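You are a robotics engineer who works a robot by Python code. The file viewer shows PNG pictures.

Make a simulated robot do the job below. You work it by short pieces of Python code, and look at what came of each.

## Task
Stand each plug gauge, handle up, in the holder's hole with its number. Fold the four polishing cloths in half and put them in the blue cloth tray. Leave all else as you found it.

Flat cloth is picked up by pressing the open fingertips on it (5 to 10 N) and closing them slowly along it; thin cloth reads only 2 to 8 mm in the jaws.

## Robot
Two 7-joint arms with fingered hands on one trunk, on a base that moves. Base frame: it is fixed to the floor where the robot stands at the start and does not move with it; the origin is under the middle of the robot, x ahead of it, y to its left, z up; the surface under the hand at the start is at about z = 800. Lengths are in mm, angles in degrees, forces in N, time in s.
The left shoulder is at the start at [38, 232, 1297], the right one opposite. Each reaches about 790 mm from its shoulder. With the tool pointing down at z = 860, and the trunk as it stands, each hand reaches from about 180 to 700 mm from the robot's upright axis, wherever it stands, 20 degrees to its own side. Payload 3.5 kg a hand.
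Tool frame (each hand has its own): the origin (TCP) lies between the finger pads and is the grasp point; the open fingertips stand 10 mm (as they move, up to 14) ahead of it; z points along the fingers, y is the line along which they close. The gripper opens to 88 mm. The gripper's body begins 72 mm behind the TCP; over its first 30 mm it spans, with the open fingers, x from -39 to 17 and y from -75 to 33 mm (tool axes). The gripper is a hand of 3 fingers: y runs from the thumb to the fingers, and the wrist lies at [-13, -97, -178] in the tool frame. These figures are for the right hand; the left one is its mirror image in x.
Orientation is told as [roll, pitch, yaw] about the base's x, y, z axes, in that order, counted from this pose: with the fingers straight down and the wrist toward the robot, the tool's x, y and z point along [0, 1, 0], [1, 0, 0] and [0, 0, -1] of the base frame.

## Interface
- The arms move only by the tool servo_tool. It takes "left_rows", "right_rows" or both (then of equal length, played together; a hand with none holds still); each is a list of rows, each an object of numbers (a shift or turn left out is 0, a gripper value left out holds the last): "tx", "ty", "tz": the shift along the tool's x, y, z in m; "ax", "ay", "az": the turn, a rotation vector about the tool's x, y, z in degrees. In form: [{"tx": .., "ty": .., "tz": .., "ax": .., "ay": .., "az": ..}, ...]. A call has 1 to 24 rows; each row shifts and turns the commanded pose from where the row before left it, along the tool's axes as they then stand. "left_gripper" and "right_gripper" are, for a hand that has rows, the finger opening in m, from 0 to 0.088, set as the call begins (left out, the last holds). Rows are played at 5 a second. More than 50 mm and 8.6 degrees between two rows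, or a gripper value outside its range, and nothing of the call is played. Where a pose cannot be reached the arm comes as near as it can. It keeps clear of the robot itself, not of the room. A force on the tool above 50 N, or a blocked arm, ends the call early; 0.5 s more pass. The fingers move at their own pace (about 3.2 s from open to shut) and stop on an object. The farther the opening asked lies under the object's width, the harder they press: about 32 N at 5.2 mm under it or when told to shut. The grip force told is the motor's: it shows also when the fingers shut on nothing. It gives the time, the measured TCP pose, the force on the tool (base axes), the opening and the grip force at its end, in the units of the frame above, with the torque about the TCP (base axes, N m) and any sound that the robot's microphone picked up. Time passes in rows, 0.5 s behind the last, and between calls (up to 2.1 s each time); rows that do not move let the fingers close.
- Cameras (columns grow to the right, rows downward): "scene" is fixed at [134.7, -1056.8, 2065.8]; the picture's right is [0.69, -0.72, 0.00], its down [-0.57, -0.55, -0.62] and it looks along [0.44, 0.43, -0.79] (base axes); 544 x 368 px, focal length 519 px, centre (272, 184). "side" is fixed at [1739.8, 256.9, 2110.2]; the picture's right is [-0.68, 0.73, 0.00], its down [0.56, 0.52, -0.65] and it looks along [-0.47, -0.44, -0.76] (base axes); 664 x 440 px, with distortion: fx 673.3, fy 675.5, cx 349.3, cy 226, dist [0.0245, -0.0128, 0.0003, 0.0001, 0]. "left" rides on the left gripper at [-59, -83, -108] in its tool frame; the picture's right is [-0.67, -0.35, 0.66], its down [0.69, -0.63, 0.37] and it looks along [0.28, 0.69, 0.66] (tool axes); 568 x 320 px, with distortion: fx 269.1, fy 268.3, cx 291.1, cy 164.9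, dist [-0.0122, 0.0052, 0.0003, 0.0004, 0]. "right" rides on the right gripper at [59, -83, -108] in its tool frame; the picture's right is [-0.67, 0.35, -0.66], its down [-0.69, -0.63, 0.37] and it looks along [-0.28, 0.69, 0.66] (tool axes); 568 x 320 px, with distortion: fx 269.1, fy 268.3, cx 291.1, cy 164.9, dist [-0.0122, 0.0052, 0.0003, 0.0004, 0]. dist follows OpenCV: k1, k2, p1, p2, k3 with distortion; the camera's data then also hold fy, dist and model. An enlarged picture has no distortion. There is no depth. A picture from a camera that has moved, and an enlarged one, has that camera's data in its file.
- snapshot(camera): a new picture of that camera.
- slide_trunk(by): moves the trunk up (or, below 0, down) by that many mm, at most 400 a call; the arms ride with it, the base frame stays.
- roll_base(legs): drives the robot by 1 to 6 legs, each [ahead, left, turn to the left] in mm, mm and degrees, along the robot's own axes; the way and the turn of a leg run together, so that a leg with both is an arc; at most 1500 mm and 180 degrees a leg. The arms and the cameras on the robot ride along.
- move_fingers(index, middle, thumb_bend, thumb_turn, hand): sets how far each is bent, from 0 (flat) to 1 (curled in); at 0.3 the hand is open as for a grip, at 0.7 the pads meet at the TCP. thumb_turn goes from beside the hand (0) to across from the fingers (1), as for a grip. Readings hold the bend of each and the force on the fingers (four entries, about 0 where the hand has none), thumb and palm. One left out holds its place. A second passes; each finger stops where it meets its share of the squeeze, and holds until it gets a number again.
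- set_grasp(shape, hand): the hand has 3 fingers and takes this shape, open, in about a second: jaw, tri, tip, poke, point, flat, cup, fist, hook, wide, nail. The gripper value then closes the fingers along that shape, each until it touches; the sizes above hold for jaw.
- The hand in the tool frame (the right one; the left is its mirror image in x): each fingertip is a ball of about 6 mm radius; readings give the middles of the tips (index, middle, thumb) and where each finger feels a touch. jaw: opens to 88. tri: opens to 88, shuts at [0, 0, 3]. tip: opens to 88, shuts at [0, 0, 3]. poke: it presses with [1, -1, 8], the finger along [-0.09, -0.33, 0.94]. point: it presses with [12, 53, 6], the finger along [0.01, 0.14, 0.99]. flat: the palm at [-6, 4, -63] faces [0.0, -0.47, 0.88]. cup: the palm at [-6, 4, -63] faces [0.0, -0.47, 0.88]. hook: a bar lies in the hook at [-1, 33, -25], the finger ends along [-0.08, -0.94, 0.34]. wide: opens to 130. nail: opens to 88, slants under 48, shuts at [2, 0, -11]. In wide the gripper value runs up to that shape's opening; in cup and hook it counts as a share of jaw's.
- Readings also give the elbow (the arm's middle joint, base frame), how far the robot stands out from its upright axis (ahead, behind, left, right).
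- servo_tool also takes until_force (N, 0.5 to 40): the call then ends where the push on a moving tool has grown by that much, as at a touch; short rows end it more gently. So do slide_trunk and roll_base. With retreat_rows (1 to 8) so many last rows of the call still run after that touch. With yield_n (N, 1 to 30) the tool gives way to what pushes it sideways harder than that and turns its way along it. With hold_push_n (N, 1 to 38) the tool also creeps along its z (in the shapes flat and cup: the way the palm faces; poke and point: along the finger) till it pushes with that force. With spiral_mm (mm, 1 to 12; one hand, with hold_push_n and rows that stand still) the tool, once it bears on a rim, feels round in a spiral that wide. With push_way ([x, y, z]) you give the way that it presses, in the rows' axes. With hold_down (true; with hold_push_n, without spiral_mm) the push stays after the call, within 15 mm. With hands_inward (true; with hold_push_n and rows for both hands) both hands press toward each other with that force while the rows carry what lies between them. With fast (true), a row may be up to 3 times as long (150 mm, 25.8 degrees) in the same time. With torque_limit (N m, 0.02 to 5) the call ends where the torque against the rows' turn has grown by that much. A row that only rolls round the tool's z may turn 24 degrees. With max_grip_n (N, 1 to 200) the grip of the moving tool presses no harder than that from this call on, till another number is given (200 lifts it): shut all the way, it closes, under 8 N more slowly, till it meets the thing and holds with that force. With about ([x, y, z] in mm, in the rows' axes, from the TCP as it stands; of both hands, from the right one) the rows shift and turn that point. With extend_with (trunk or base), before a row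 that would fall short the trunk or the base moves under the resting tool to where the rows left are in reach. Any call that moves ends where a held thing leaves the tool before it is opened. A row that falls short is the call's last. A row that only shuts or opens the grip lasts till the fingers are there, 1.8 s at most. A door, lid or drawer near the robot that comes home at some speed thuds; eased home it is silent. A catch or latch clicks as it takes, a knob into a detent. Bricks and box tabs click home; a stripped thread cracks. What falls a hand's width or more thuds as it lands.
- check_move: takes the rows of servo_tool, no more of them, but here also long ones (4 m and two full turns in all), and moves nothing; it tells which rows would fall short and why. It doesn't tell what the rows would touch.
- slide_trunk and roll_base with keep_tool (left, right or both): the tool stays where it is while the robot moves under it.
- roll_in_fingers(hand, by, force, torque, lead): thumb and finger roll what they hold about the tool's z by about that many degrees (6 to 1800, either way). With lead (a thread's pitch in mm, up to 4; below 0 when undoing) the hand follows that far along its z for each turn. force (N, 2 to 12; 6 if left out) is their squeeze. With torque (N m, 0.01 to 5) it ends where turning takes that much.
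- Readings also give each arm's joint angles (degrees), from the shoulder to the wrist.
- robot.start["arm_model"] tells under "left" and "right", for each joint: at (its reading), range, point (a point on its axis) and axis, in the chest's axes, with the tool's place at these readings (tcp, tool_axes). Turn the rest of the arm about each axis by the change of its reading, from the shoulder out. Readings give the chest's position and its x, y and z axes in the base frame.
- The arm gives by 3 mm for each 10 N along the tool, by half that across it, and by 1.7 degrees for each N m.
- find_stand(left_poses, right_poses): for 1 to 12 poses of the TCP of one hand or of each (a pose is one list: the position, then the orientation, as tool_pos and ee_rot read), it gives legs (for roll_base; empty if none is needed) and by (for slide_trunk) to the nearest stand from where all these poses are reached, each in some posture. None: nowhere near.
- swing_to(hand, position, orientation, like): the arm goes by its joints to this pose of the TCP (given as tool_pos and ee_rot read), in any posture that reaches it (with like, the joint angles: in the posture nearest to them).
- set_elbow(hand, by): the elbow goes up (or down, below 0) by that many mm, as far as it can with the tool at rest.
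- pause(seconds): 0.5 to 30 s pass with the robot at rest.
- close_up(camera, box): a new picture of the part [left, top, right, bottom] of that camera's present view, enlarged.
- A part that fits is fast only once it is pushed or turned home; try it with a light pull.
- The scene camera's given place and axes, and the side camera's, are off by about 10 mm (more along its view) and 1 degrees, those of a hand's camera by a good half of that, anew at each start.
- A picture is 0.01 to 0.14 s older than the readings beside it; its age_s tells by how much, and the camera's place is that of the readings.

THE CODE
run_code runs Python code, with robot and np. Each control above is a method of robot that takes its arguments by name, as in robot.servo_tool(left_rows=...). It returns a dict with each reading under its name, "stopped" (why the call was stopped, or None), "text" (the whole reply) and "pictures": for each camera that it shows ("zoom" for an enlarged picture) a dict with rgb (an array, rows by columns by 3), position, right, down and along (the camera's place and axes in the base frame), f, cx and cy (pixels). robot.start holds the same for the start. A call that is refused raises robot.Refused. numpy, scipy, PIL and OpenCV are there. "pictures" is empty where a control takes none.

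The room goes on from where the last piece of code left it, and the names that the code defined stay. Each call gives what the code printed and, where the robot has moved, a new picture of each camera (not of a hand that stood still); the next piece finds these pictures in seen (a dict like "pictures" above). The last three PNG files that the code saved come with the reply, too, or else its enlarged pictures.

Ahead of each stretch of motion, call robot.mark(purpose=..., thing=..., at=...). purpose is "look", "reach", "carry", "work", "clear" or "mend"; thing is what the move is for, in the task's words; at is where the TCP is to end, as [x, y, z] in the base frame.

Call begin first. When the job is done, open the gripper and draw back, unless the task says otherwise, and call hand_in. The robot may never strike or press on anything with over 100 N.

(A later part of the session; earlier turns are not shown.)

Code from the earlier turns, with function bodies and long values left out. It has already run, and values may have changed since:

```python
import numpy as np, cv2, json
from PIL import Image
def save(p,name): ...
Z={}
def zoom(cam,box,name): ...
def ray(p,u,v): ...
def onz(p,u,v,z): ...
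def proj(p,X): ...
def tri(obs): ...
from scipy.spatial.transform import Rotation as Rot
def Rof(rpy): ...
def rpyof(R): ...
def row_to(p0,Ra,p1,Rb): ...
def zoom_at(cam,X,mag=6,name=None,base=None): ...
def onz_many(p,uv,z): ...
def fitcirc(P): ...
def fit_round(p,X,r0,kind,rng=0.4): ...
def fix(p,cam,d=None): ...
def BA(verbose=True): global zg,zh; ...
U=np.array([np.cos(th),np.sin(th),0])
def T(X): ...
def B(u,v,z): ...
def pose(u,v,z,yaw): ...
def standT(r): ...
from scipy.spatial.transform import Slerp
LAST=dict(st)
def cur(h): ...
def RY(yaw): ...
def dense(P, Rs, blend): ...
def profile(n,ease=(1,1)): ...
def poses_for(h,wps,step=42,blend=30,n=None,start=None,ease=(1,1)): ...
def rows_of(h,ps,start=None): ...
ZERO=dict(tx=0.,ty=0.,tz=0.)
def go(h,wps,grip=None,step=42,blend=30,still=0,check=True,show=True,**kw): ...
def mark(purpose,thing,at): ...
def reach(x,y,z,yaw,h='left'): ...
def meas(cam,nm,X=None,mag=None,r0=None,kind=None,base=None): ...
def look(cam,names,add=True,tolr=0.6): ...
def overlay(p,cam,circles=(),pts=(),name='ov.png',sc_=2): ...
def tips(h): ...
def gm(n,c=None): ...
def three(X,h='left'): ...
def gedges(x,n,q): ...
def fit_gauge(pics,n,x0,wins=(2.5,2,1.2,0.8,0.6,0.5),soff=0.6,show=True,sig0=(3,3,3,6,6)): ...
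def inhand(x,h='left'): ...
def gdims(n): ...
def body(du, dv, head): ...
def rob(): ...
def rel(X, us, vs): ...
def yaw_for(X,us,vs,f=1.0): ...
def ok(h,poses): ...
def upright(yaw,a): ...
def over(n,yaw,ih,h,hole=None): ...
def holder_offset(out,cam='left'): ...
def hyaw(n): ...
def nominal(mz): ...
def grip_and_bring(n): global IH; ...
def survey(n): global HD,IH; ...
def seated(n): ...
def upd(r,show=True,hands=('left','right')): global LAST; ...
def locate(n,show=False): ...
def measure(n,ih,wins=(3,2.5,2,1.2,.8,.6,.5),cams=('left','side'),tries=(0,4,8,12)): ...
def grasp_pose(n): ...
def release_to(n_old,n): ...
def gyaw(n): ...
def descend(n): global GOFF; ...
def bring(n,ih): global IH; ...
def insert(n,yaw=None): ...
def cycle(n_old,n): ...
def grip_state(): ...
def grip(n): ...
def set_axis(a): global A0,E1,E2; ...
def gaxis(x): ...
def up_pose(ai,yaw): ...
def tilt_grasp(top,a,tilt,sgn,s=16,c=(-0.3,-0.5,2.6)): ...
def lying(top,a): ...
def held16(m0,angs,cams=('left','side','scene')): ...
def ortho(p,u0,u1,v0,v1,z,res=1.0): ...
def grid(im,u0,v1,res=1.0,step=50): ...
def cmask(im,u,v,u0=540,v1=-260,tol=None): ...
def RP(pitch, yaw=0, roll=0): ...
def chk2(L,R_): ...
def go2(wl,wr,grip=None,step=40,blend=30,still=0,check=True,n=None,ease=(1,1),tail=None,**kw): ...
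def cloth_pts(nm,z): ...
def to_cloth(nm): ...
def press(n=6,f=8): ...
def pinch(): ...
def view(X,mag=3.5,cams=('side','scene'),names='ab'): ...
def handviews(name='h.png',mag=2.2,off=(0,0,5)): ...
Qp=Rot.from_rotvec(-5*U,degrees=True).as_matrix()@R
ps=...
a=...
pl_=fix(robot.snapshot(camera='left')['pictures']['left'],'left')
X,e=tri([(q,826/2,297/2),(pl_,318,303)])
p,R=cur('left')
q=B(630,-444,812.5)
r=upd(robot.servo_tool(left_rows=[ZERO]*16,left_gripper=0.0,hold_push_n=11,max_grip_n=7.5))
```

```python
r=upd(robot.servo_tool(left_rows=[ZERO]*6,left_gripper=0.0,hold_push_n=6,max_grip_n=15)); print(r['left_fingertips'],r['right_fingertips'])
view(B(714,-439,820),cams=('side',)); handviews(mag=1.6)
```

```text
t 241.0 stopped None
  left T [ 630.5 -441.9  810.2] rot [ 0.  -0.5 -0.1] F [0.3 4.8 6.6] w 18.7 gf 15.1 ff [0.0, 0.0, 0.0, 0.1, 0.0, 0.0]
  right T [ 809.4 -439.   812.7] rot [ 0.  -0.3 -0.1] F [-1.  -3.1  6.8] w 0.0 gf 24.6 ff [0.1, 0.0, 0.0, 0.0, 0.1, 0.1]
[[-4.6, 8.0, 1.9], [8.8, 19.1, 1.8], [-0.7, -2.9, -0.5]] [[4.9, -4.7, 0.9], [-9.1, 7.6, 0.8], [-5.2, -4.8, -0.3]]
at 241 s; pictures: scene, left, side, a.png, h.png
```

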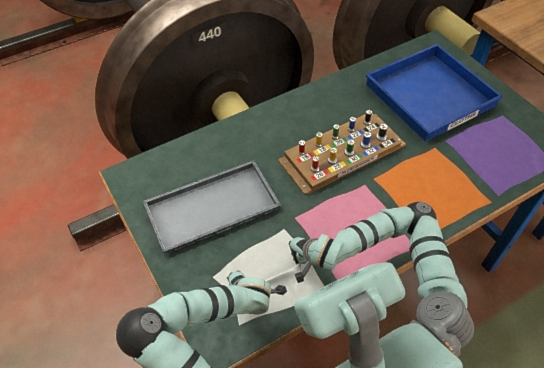

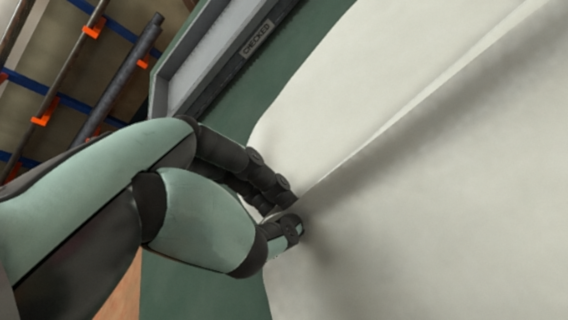

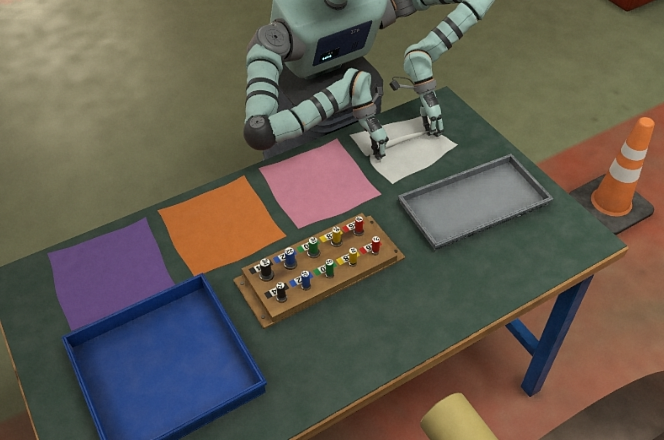

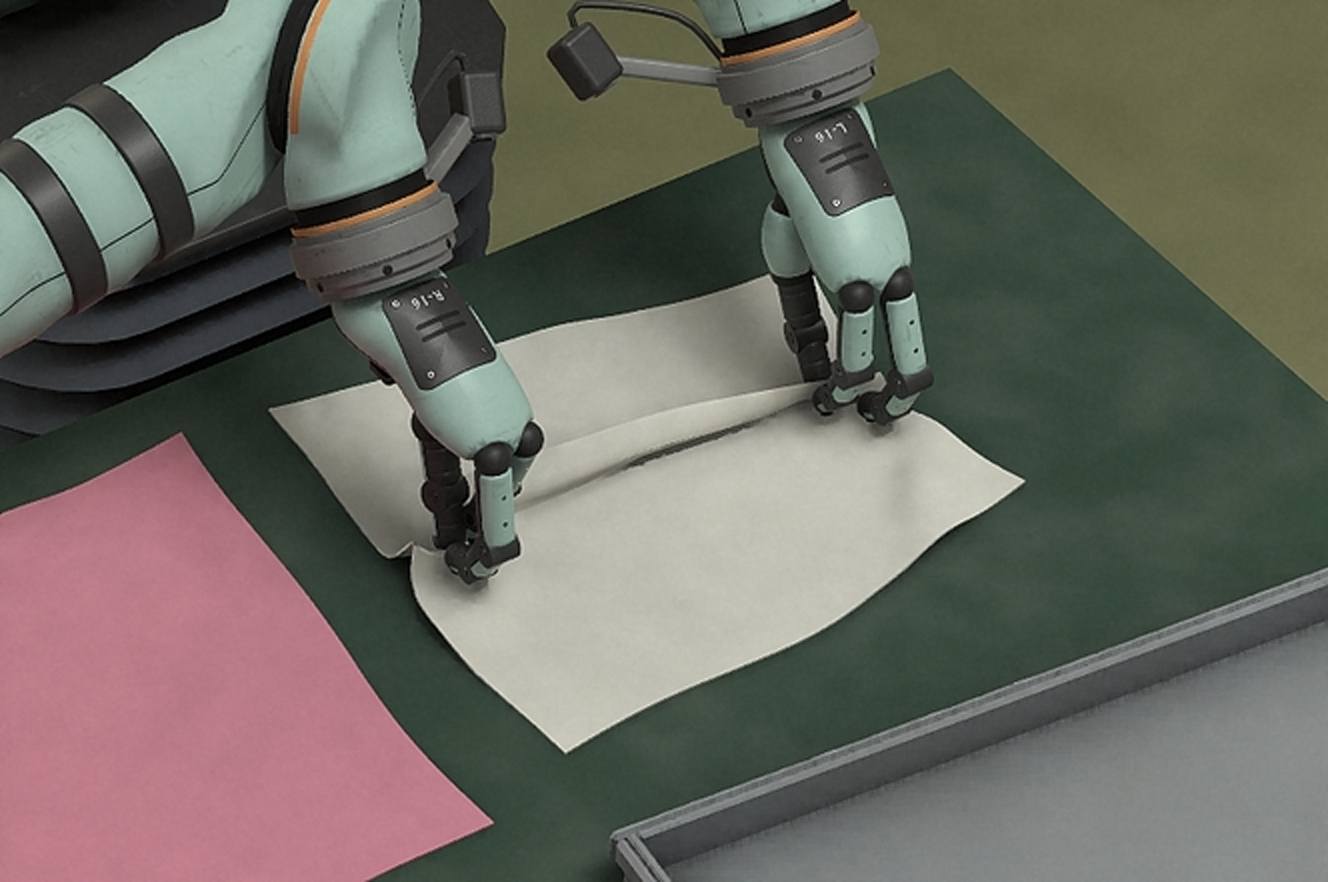

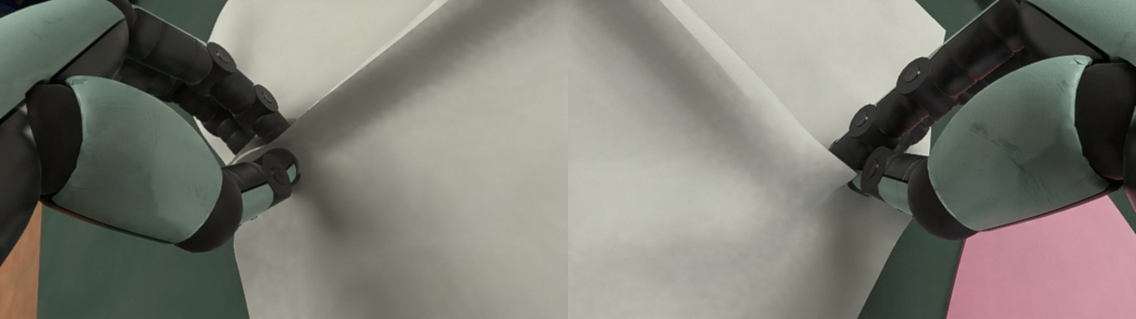

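```python
pl,Rl=cur('left'); pr,Rr_=cur('right')
mark('work','white polishing cloth',pl+[0,0,150])
a=B(627,-441,950); b=B(811,-439,965)
r=go2([(pl+[0,0,30],Rl),(a,RP(0))],[(pr+[0,0,30],Rr_),(b,RP(0))],step=14,blend=10)
print(r['left_fingertips'],r['right_fingertips'])
view(B(714,-439,890),cams=('side','scene')); handviews(mag=1.0)
```

```text
t 242.4 stopped stopped in row 4 (right hand): the held thing left the tool; the commanded pose is now the measured one
  left T [ 629.9 -443.   842.5] rot [-0.1  0.  -0. ] F [-0.6 -0.4 -0.6] w 10.5 gf 14.5 ff [0.1, 0.1, 0.1, 0.1, 0.0, 0.1]
  right T [ 810.1 -438.5  848.3] rot [ 0.  -0.2 -0.1] F [-0.5 -1.8 -1.5] w 0.0 gf 25.4 ff [0.1, 0.0, 0.0, 0.1, 0.0, 0.1]
  joints [138.8, 57.8, -110.0, 129.7, 87.8, -77.5, 130.0] [90.4, 56.4, -53.8, 130.4, 99.4, -126.1, 130.3] elbows [ 365.2 -579.  1158. ] [1103.8 -552.9  971. ]
[[-4.4, 8.8, 3.1], [9.4, 12.8, 2.1], [-0.4, -3.0, 0.5]] [[3.0, -10.7, -1.5], [-9.1, 9.5, 2.5], [-4.1, 5.0, -3.1]]
at 243 s; pictures: scene, right, left, side, a.png, b.png, h.png
```

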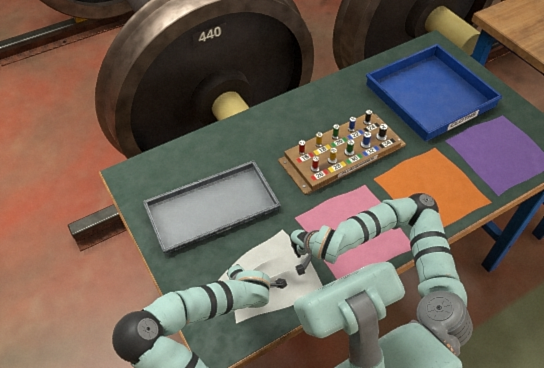

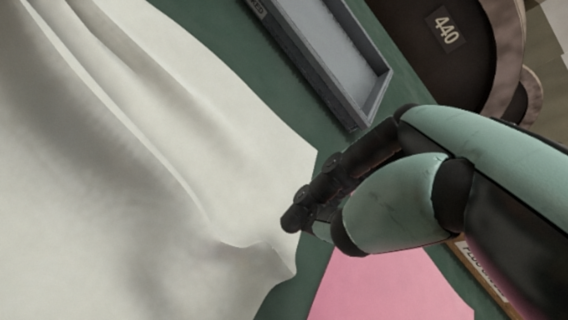

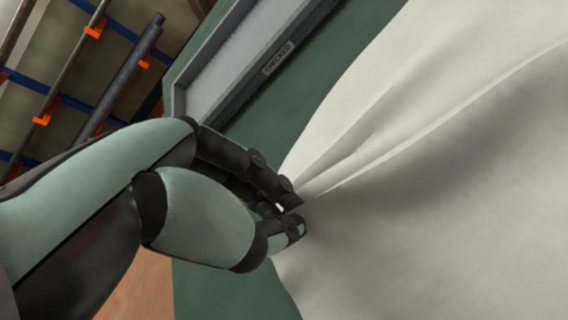

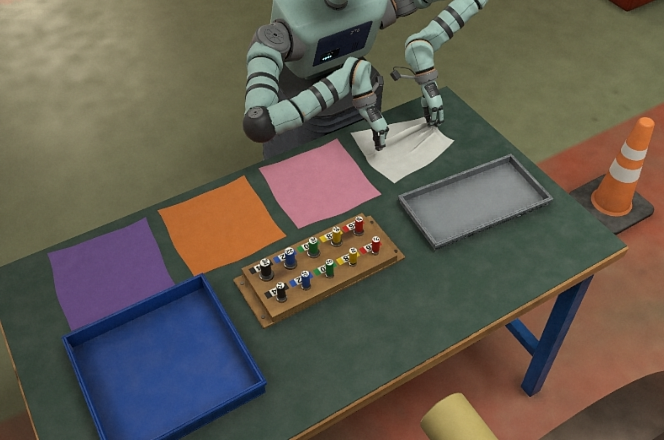

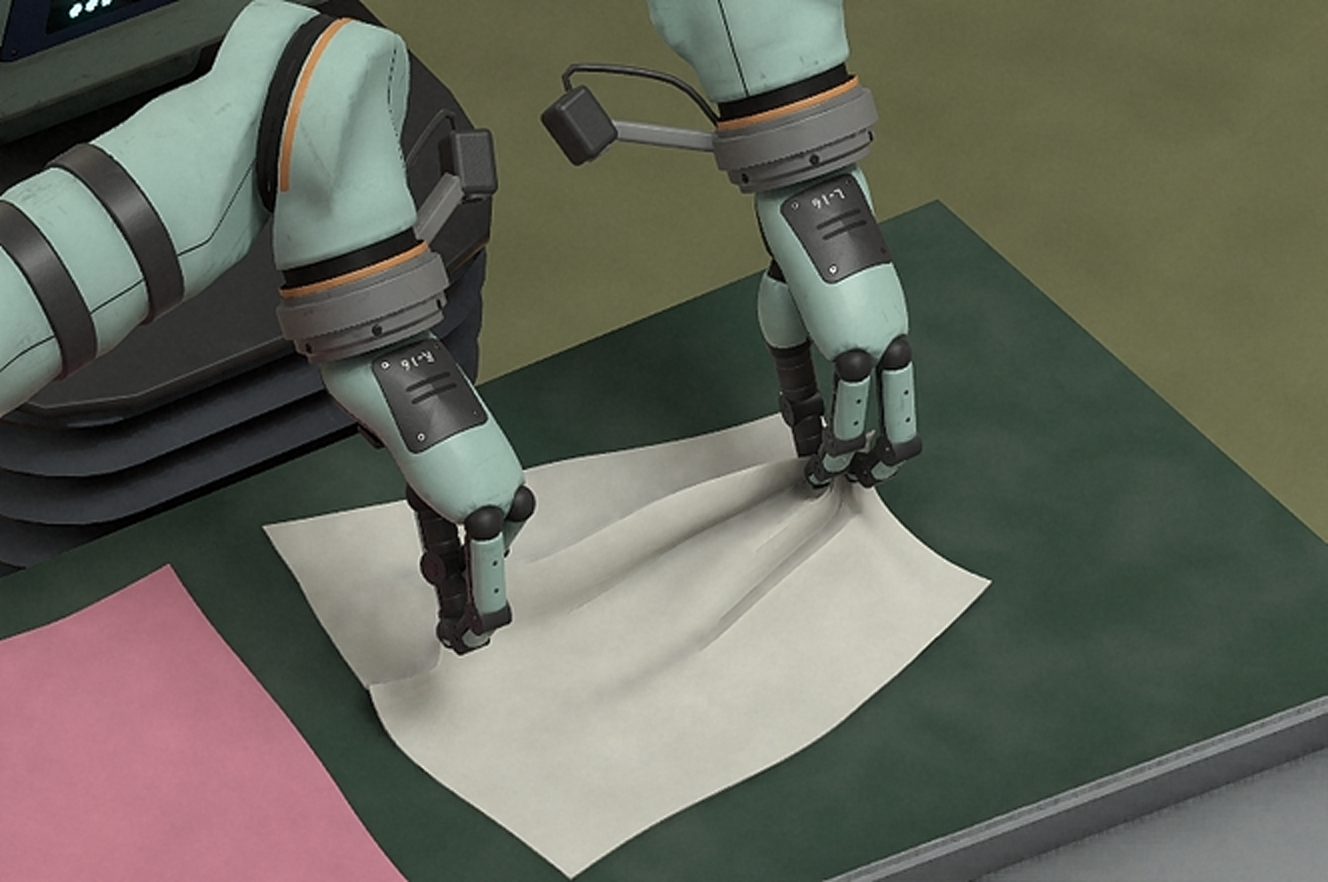

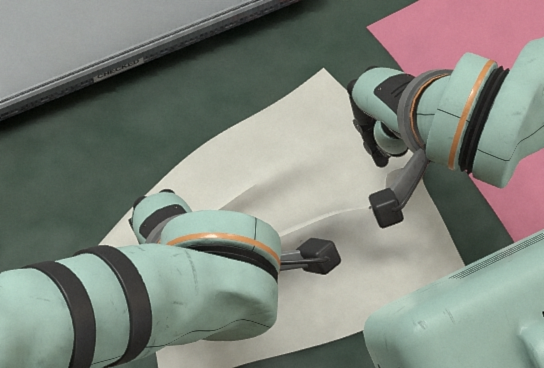

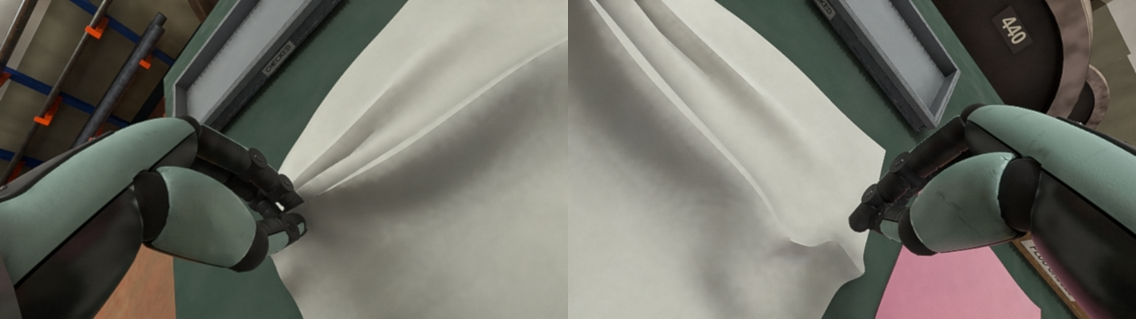

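```python
pl,Rl=cur('left'); pr,Rr_=cur('right')
mark('mend','white polishing cloth',B(627,-490,875))
rows=lambda h,ps: rows_of(h,ps)
L=[(pl+[0,0,d],Rl) for d in (-3,-6,-7,-7,-7,-3,8)]+poses_for('left',[(B(625,-480,880),Rl)],n=3,start=(pl+[0,0,8],Rl))
R_=poses_for('right',[(B(812,-510,880),Rr_)],n=10)
r=upd(robot.servo_tool(left_rows=rows_of('left',L),right_rows=rows_of('right',R_),left_gripper=0.06,right_gripper=0.06))
r=upd(robot.set_grasp(shape='tip',hand='left'),show=False); r=upd(robot.set_grasp(shape='tip',hand='right'))
print(r['left_fingertips'],r['right_fingertips'])
view(B(714,-450,810),cams=('side',)); 
def topview(u0,u1,v0,v1,z=802,cams=('side','left','right'),res=0.7,name='o.png'):
    ims=[]
    for cam in cams:
        b=fix(robot.snapshot(camera=cam)['pictures'][cam],cam)
        if cam in('side','scene'): b=fix(zoom_at(cam,B((u0+u1)/2,(v0+v1)/2,z),mag=min(6,1000/max(u1-u0,v1-v0)*(0.72 if cam=='side' else 0.95)),base=b),cam)
        ims.append(grid(ortho(b,u0,u1,v0,v1,z,res),u0,v1,res))
    Image.fromarray(np.concatenate(ims,1)).save(name)
topview(560,880,-600,-290)
```

```text
t 245.6 stopped None
  left T [ 624.8 -480.2  879.8] rot [-0.1  0.  -0. ] F [ 0.3  1.4 -0.3] w 62.2 gf 0.0 ff [0.1, 0.0, 0.1, 0.0, 0.0, 0.1]
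  right T [ 811.9 -510.2  879.3] rot [ 0.  -0.2 -0.1] F [ 0.4  0.3 -0.4] w 59.5 gf 0.1 ff [0.0, 0.0, 0.0, 0.1, 0.0, 0.0]
t 247.4 stopped None
  left T [ 624.8 -479.8  879.5] rot [ 0.   0.1 -0. ] F [-0.4  1.8 -0.6] w 80.6 gf 0.1 ff [0.0, 0.1, 0.0, 0.0, 0.0, 0.1]
  right T [ 811.9 -509.9  879.2] rot [ 0.1 -0.1 -0.1] F [ 0.2 -0.  -0.3] w 83.6 gf 0.1 ff [0.0, 0.1, 0.0, 0.0, 0.0, 0.1]
[[0.3, 48.4, 2.5], [7.4, -2.6, -41.0], [0.4, -50.0, 0.6]] [[0.1, 50.2, 2.0], [-7.4, -3.4, -35.4], [0.4, -49.5, 2.0]]
at 249 s; pictures: scene, right, left, side, a.png, o.png
```

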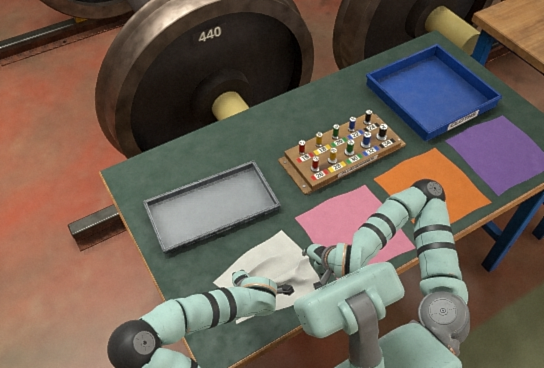

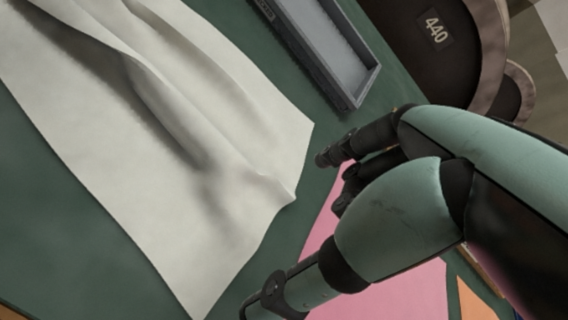

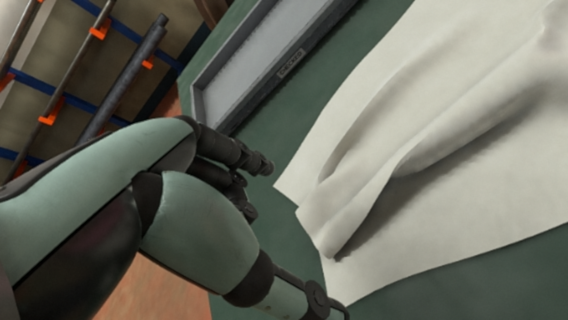

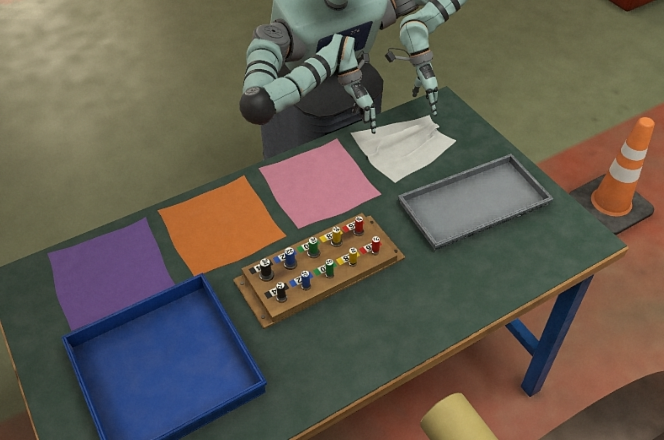

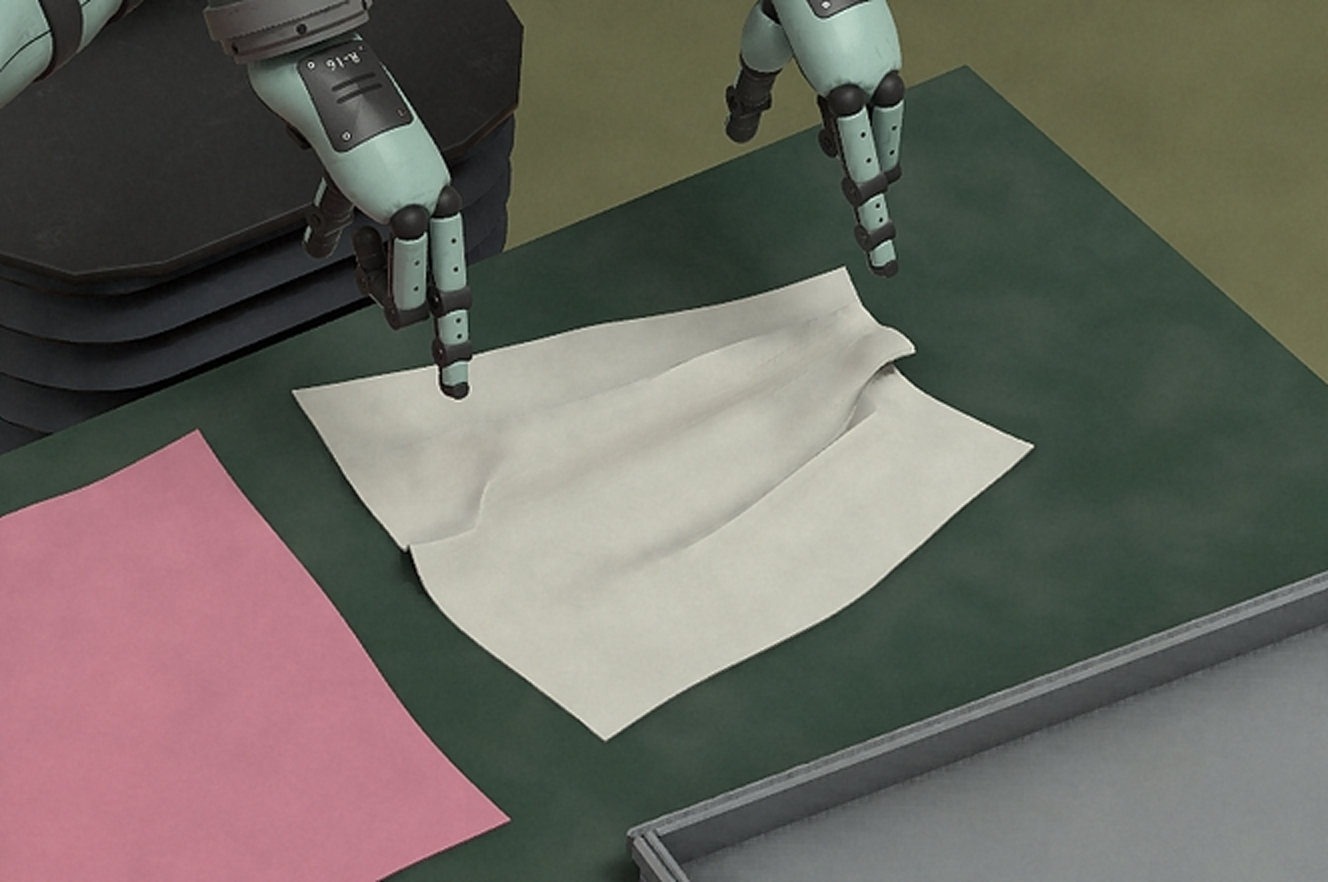

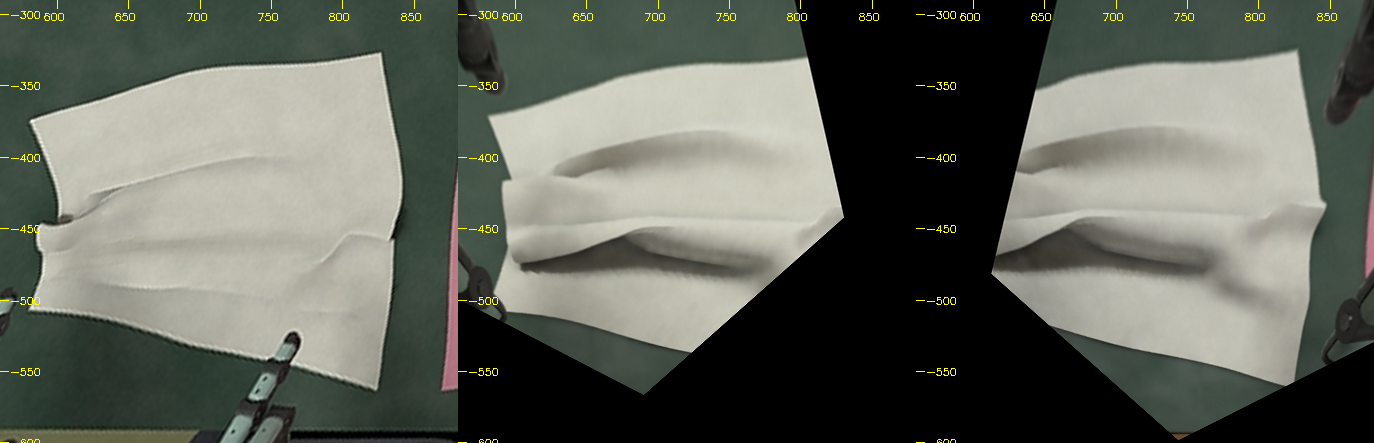

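```python
def corner_pts(FL,FR,yl,yr,ins=28,dep=30):
    c,s_=np.cos(np.radians(yl)),np.sin(np.radians(yl)); a=(FL[0]+ins*c+dep*s_,FL[1]+ins*s_-dep*c)
    c,s_=np.cos(np.radians(yr)),np.sin(np.radians(yr)); b=(FR[0]-ins*c+dep*s_,FR[1]-ins*s_-dep*c)
    return a,b
q=fix(Z['a'],'side')
FL=T(onz(q,1034/2,446/2,801.5)); FR=T(onz(q,605/2,741/2,801.5)); print(FL,FR)
a,b=corner_pts(FL,FR,17,7,ins=26); print(a,b)
A=B(*a,813.8); Bq=B(*b,813.8); mark('mend','white polishing cloth',A)
r=go2([(A+[0,0,45],RP(0,11)),(A,RP(0,11))],[(Bq+[0,0,45],RP(0,8)),(Bq,RP(0,8))],grip=36,step=22,blend=25)
r=press(6,10)
view(B(714,-400,810),cams=('side',)); handviews(mag=1.6)
```

```text
[ 580.2 -374.6  801.5] [ 826.1 -327.1  801.5]
(np.float64(613.8282212557358), np.float64(-395.7350528131548)) (np.float64(803.9914556326247), np.float64(-360.0709470051986))
t 251.4 stopped None
  left T [ 614.4 -395.4  814.2] rot [-0.3 -0.1 10.9] F [-0.7  1.1  0.5] w 36.4 gf 0.1 ff [0.0, 0.1, 0.0, 0.0, 0.0, 0.0]
  right T [ 803.6 -360.   814.7] rot [-0.1 -0.1  8.1] F [-0.8 -0.1  1.3] w 35.4 gf 0.0 ff [0.1, 0.1, 0.0, 0.0, 0.0, 0.0]
  joints [134.2, 54.1, -112.6, 119.9, 87.2, -78.8, 134.9] [79.2, 47.9, -44.5, 113.1, 82.0, -113.0, 97.6] elbows [ 377.9 -561.  1138. ] [1084.9 -555.9  907. ]
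t 252.8 stopped None
  left T [ 615.1 -395.2  811.2] rot [-0.2 -0.1 10.8] F [-1.4  0.8 12.1] w 35.4 gf 0.1 ff [0.0, 0.1, 0.0, 0.1, 0.0, 0.0]
  right T [ 804.1 -360.2  810.8] rot [-0.1 -0.4  8.1] F [-1.5  0.2  9.1] w 36.0 gf 0.1 ff [0.1, 0.1, 0.0, 0.1, 0.1, 0.0]
[[-0.4, 23.9, 3.2], [6.6, -2.9, -39.3], [0.6, -25.0, 2.8]] [[-0.3, 23.8, 2.6], [-8.0, -3.5, -39.2], [0.2, -24.3, 1.6]] None None
at 253 s; pictures: scene, right, left, side, a.png, h.png
```

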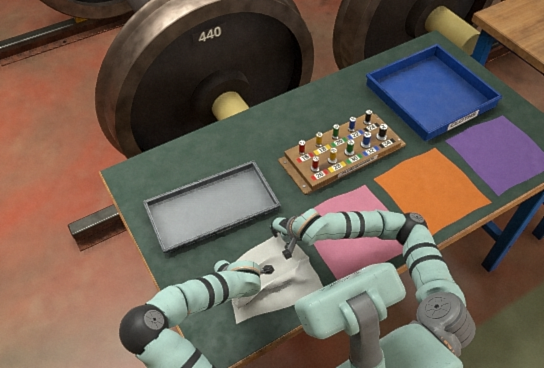

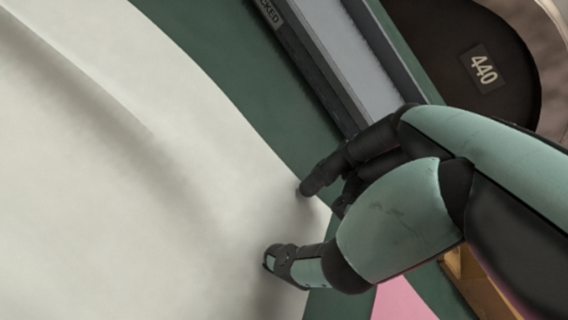

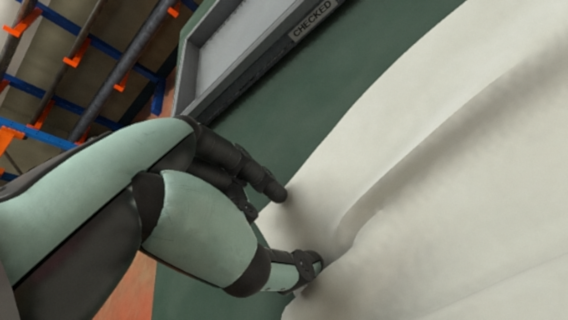

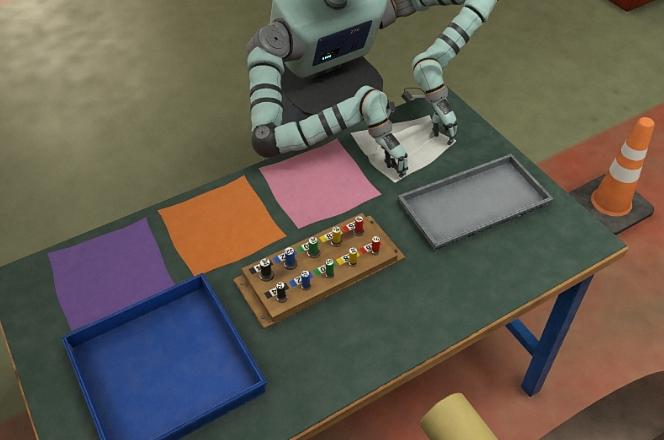

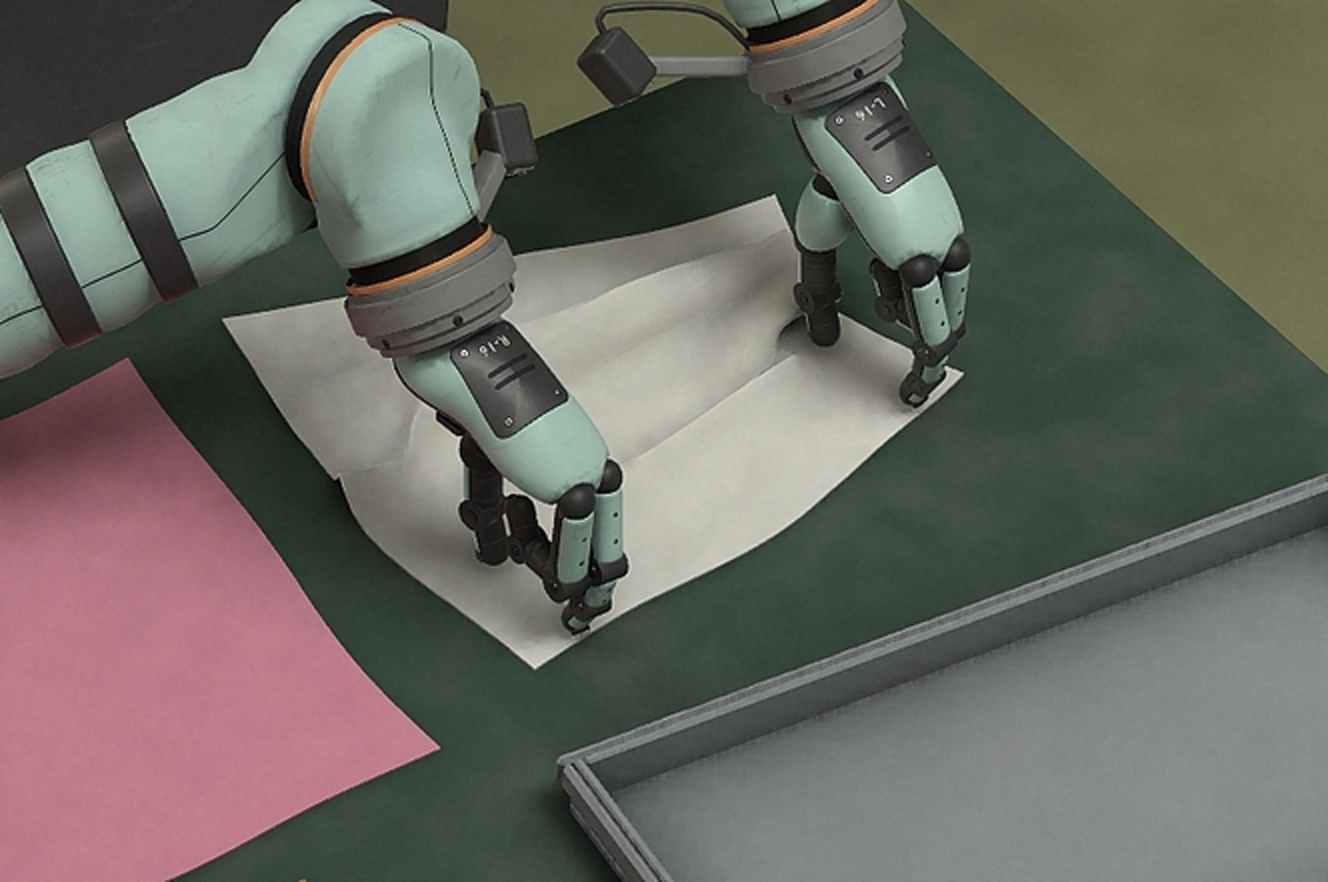

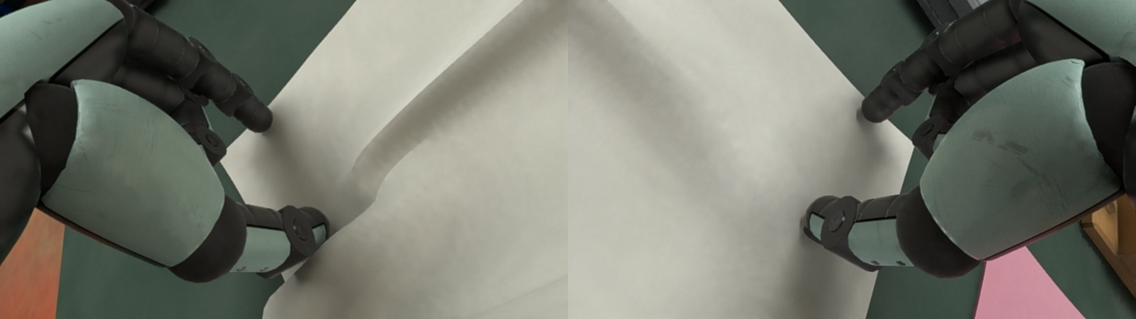

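```python
def pinch(f=9,g=14,n=5):
    r=upd(robot.servo_tool(left_rows=[ZERO]*n,right_rows=[ZERO]*n,left_gripper=0.0,right_gripper=0.0,hold_push_n=f,max_grip_n=g)); print(r['left_fingertips'],r['right_fingertips'],r['left_bend'],r['right_bend']); return r
r=pinch()
view(B(714,-400,810),cams=('side',)); handviews(mag=2.2)
```

```text
t 255.1 stopped None
  left T [ 614.9 -395.9  809.9] rot [-0.2 -0.2 10.9] F [ 0.4  3.1 12.6] w 11.2 gf 14.1 ff [0.0, 0.1, 0.1, 0.0, 0.0, 0.1]
  right T [ 803.3 -360.5  809.5] rot [ 0.  -0.3  8.2] F [-3.2 -0.1 10. ] w 13.9 gf 14.3 ff [0.1, 0.0, 0.1, 0.0, 0.0, 0.0]
[[-2.2, 3.7, 0.4], [7.1, -2.3, -48.9], [0.3, -8.0, 1.0]] [[1.3, 6.5, 1.1], [-7.0, -1.2, -49.0], [0.8, -6.2, 0.2]] [0.72, 1.0, 0.65, 1.0] [0.71, 1.0, 0.66, 1.0]
at 255 s; pictures: scene, right, left, side, a.png, h.png
```

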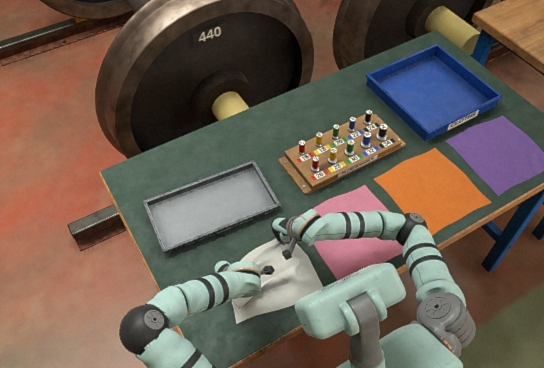

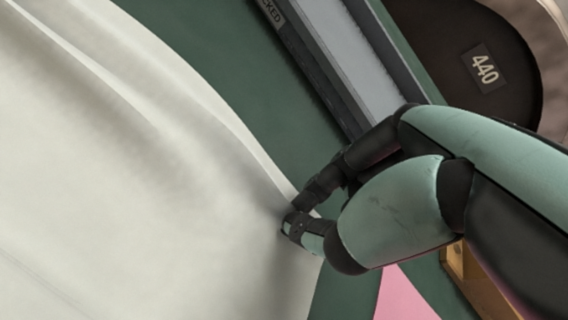

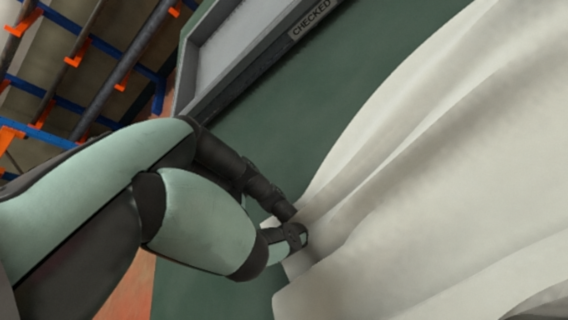

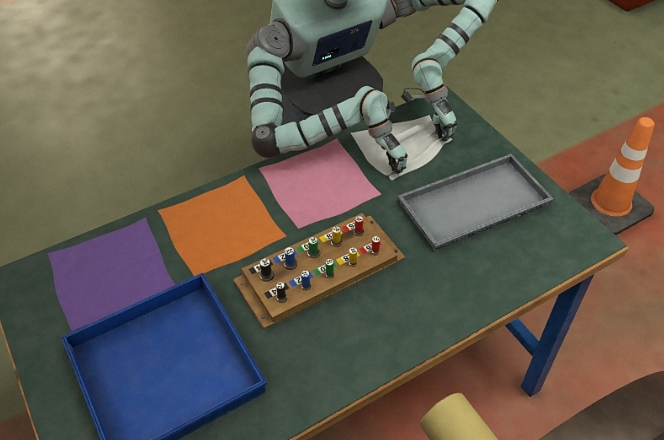

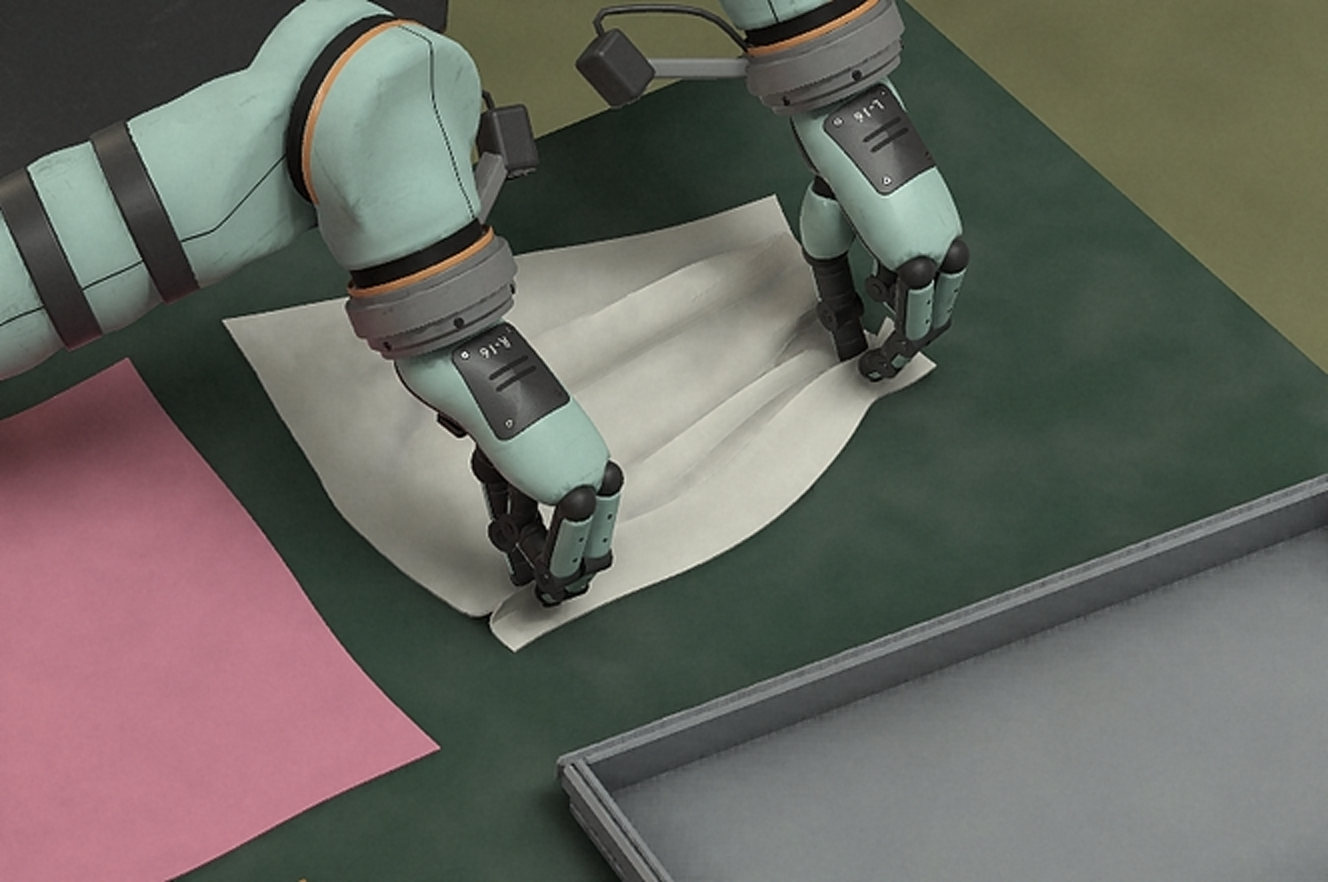

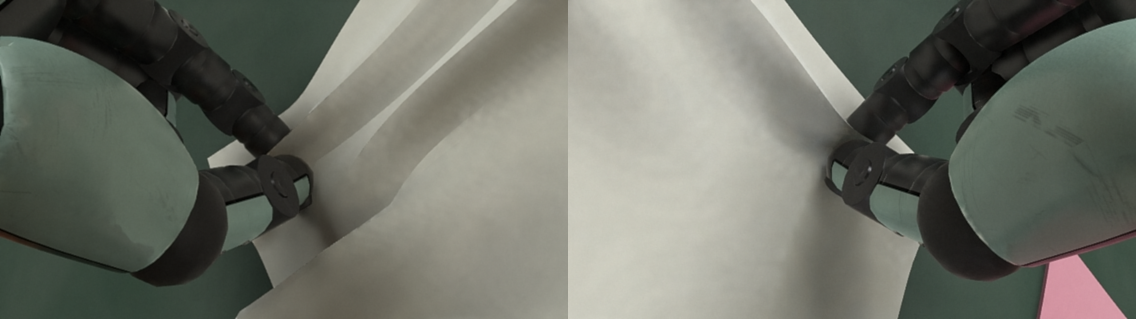

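```python
pl,Rl=cur('left'); pr,Rr_=cur('right')
A=B(714-95,-385,1085); Bq=B(714+95,-385,1085); mark('carry','white polishing cloth',A)
r=go2([(pl+[0,0,25],Rl),(A,RP(0))],[(pr+[0,0,25],Rr_),(Bq,RP(0))],step=22,blend=15,max_grip_n=9)
print(r['left_fingertips'],r['right_fingertips'])
view(B(714,-385,970),mag=2.4,cams=('side','scene')); handviews(mag=1.0)
```

```text
t 258.8 stopped None
  left T [ 618.5 -384.4 1080.9] rot [0.  0.1 0.3] F [-1.5 -0.9 -0.7] w 5.4 gf 8.7 ff [0.0, 0.1, 0.1, 0.0, 0.0, 0.0]
  right T [ 809.  -384.2 1081.2] rot [ 0.   0.3 -0.2] F [ 0.2 -1.2 -0.5] w 10.5 gf 9.2 ff [0.0, 0.0, 0.1, 0.1, 0.1, 0.1]
  joints [152.7, 61.8, -95.4, 97.1, 127.3, -95.8, 95.2] [122.5, 55.5, -50.8, 97.0, 128.6, -136.0, 116.0] elbows [ 359.7 -628.1 1214. ] [1058.7 -554.7 1116. ]
[[-1.0, 2.5, 2.3], [7.1, -2.3, -48.9], [-0.1, -7.5, 2.4]] [[2.6, 7.1, 1.4], [-7.0, -1.2, -49.0], [0.7, -5.4, 1.0]]
at 260 s; pictures: scene, right, left, side, a.png, b.png, h.png
```

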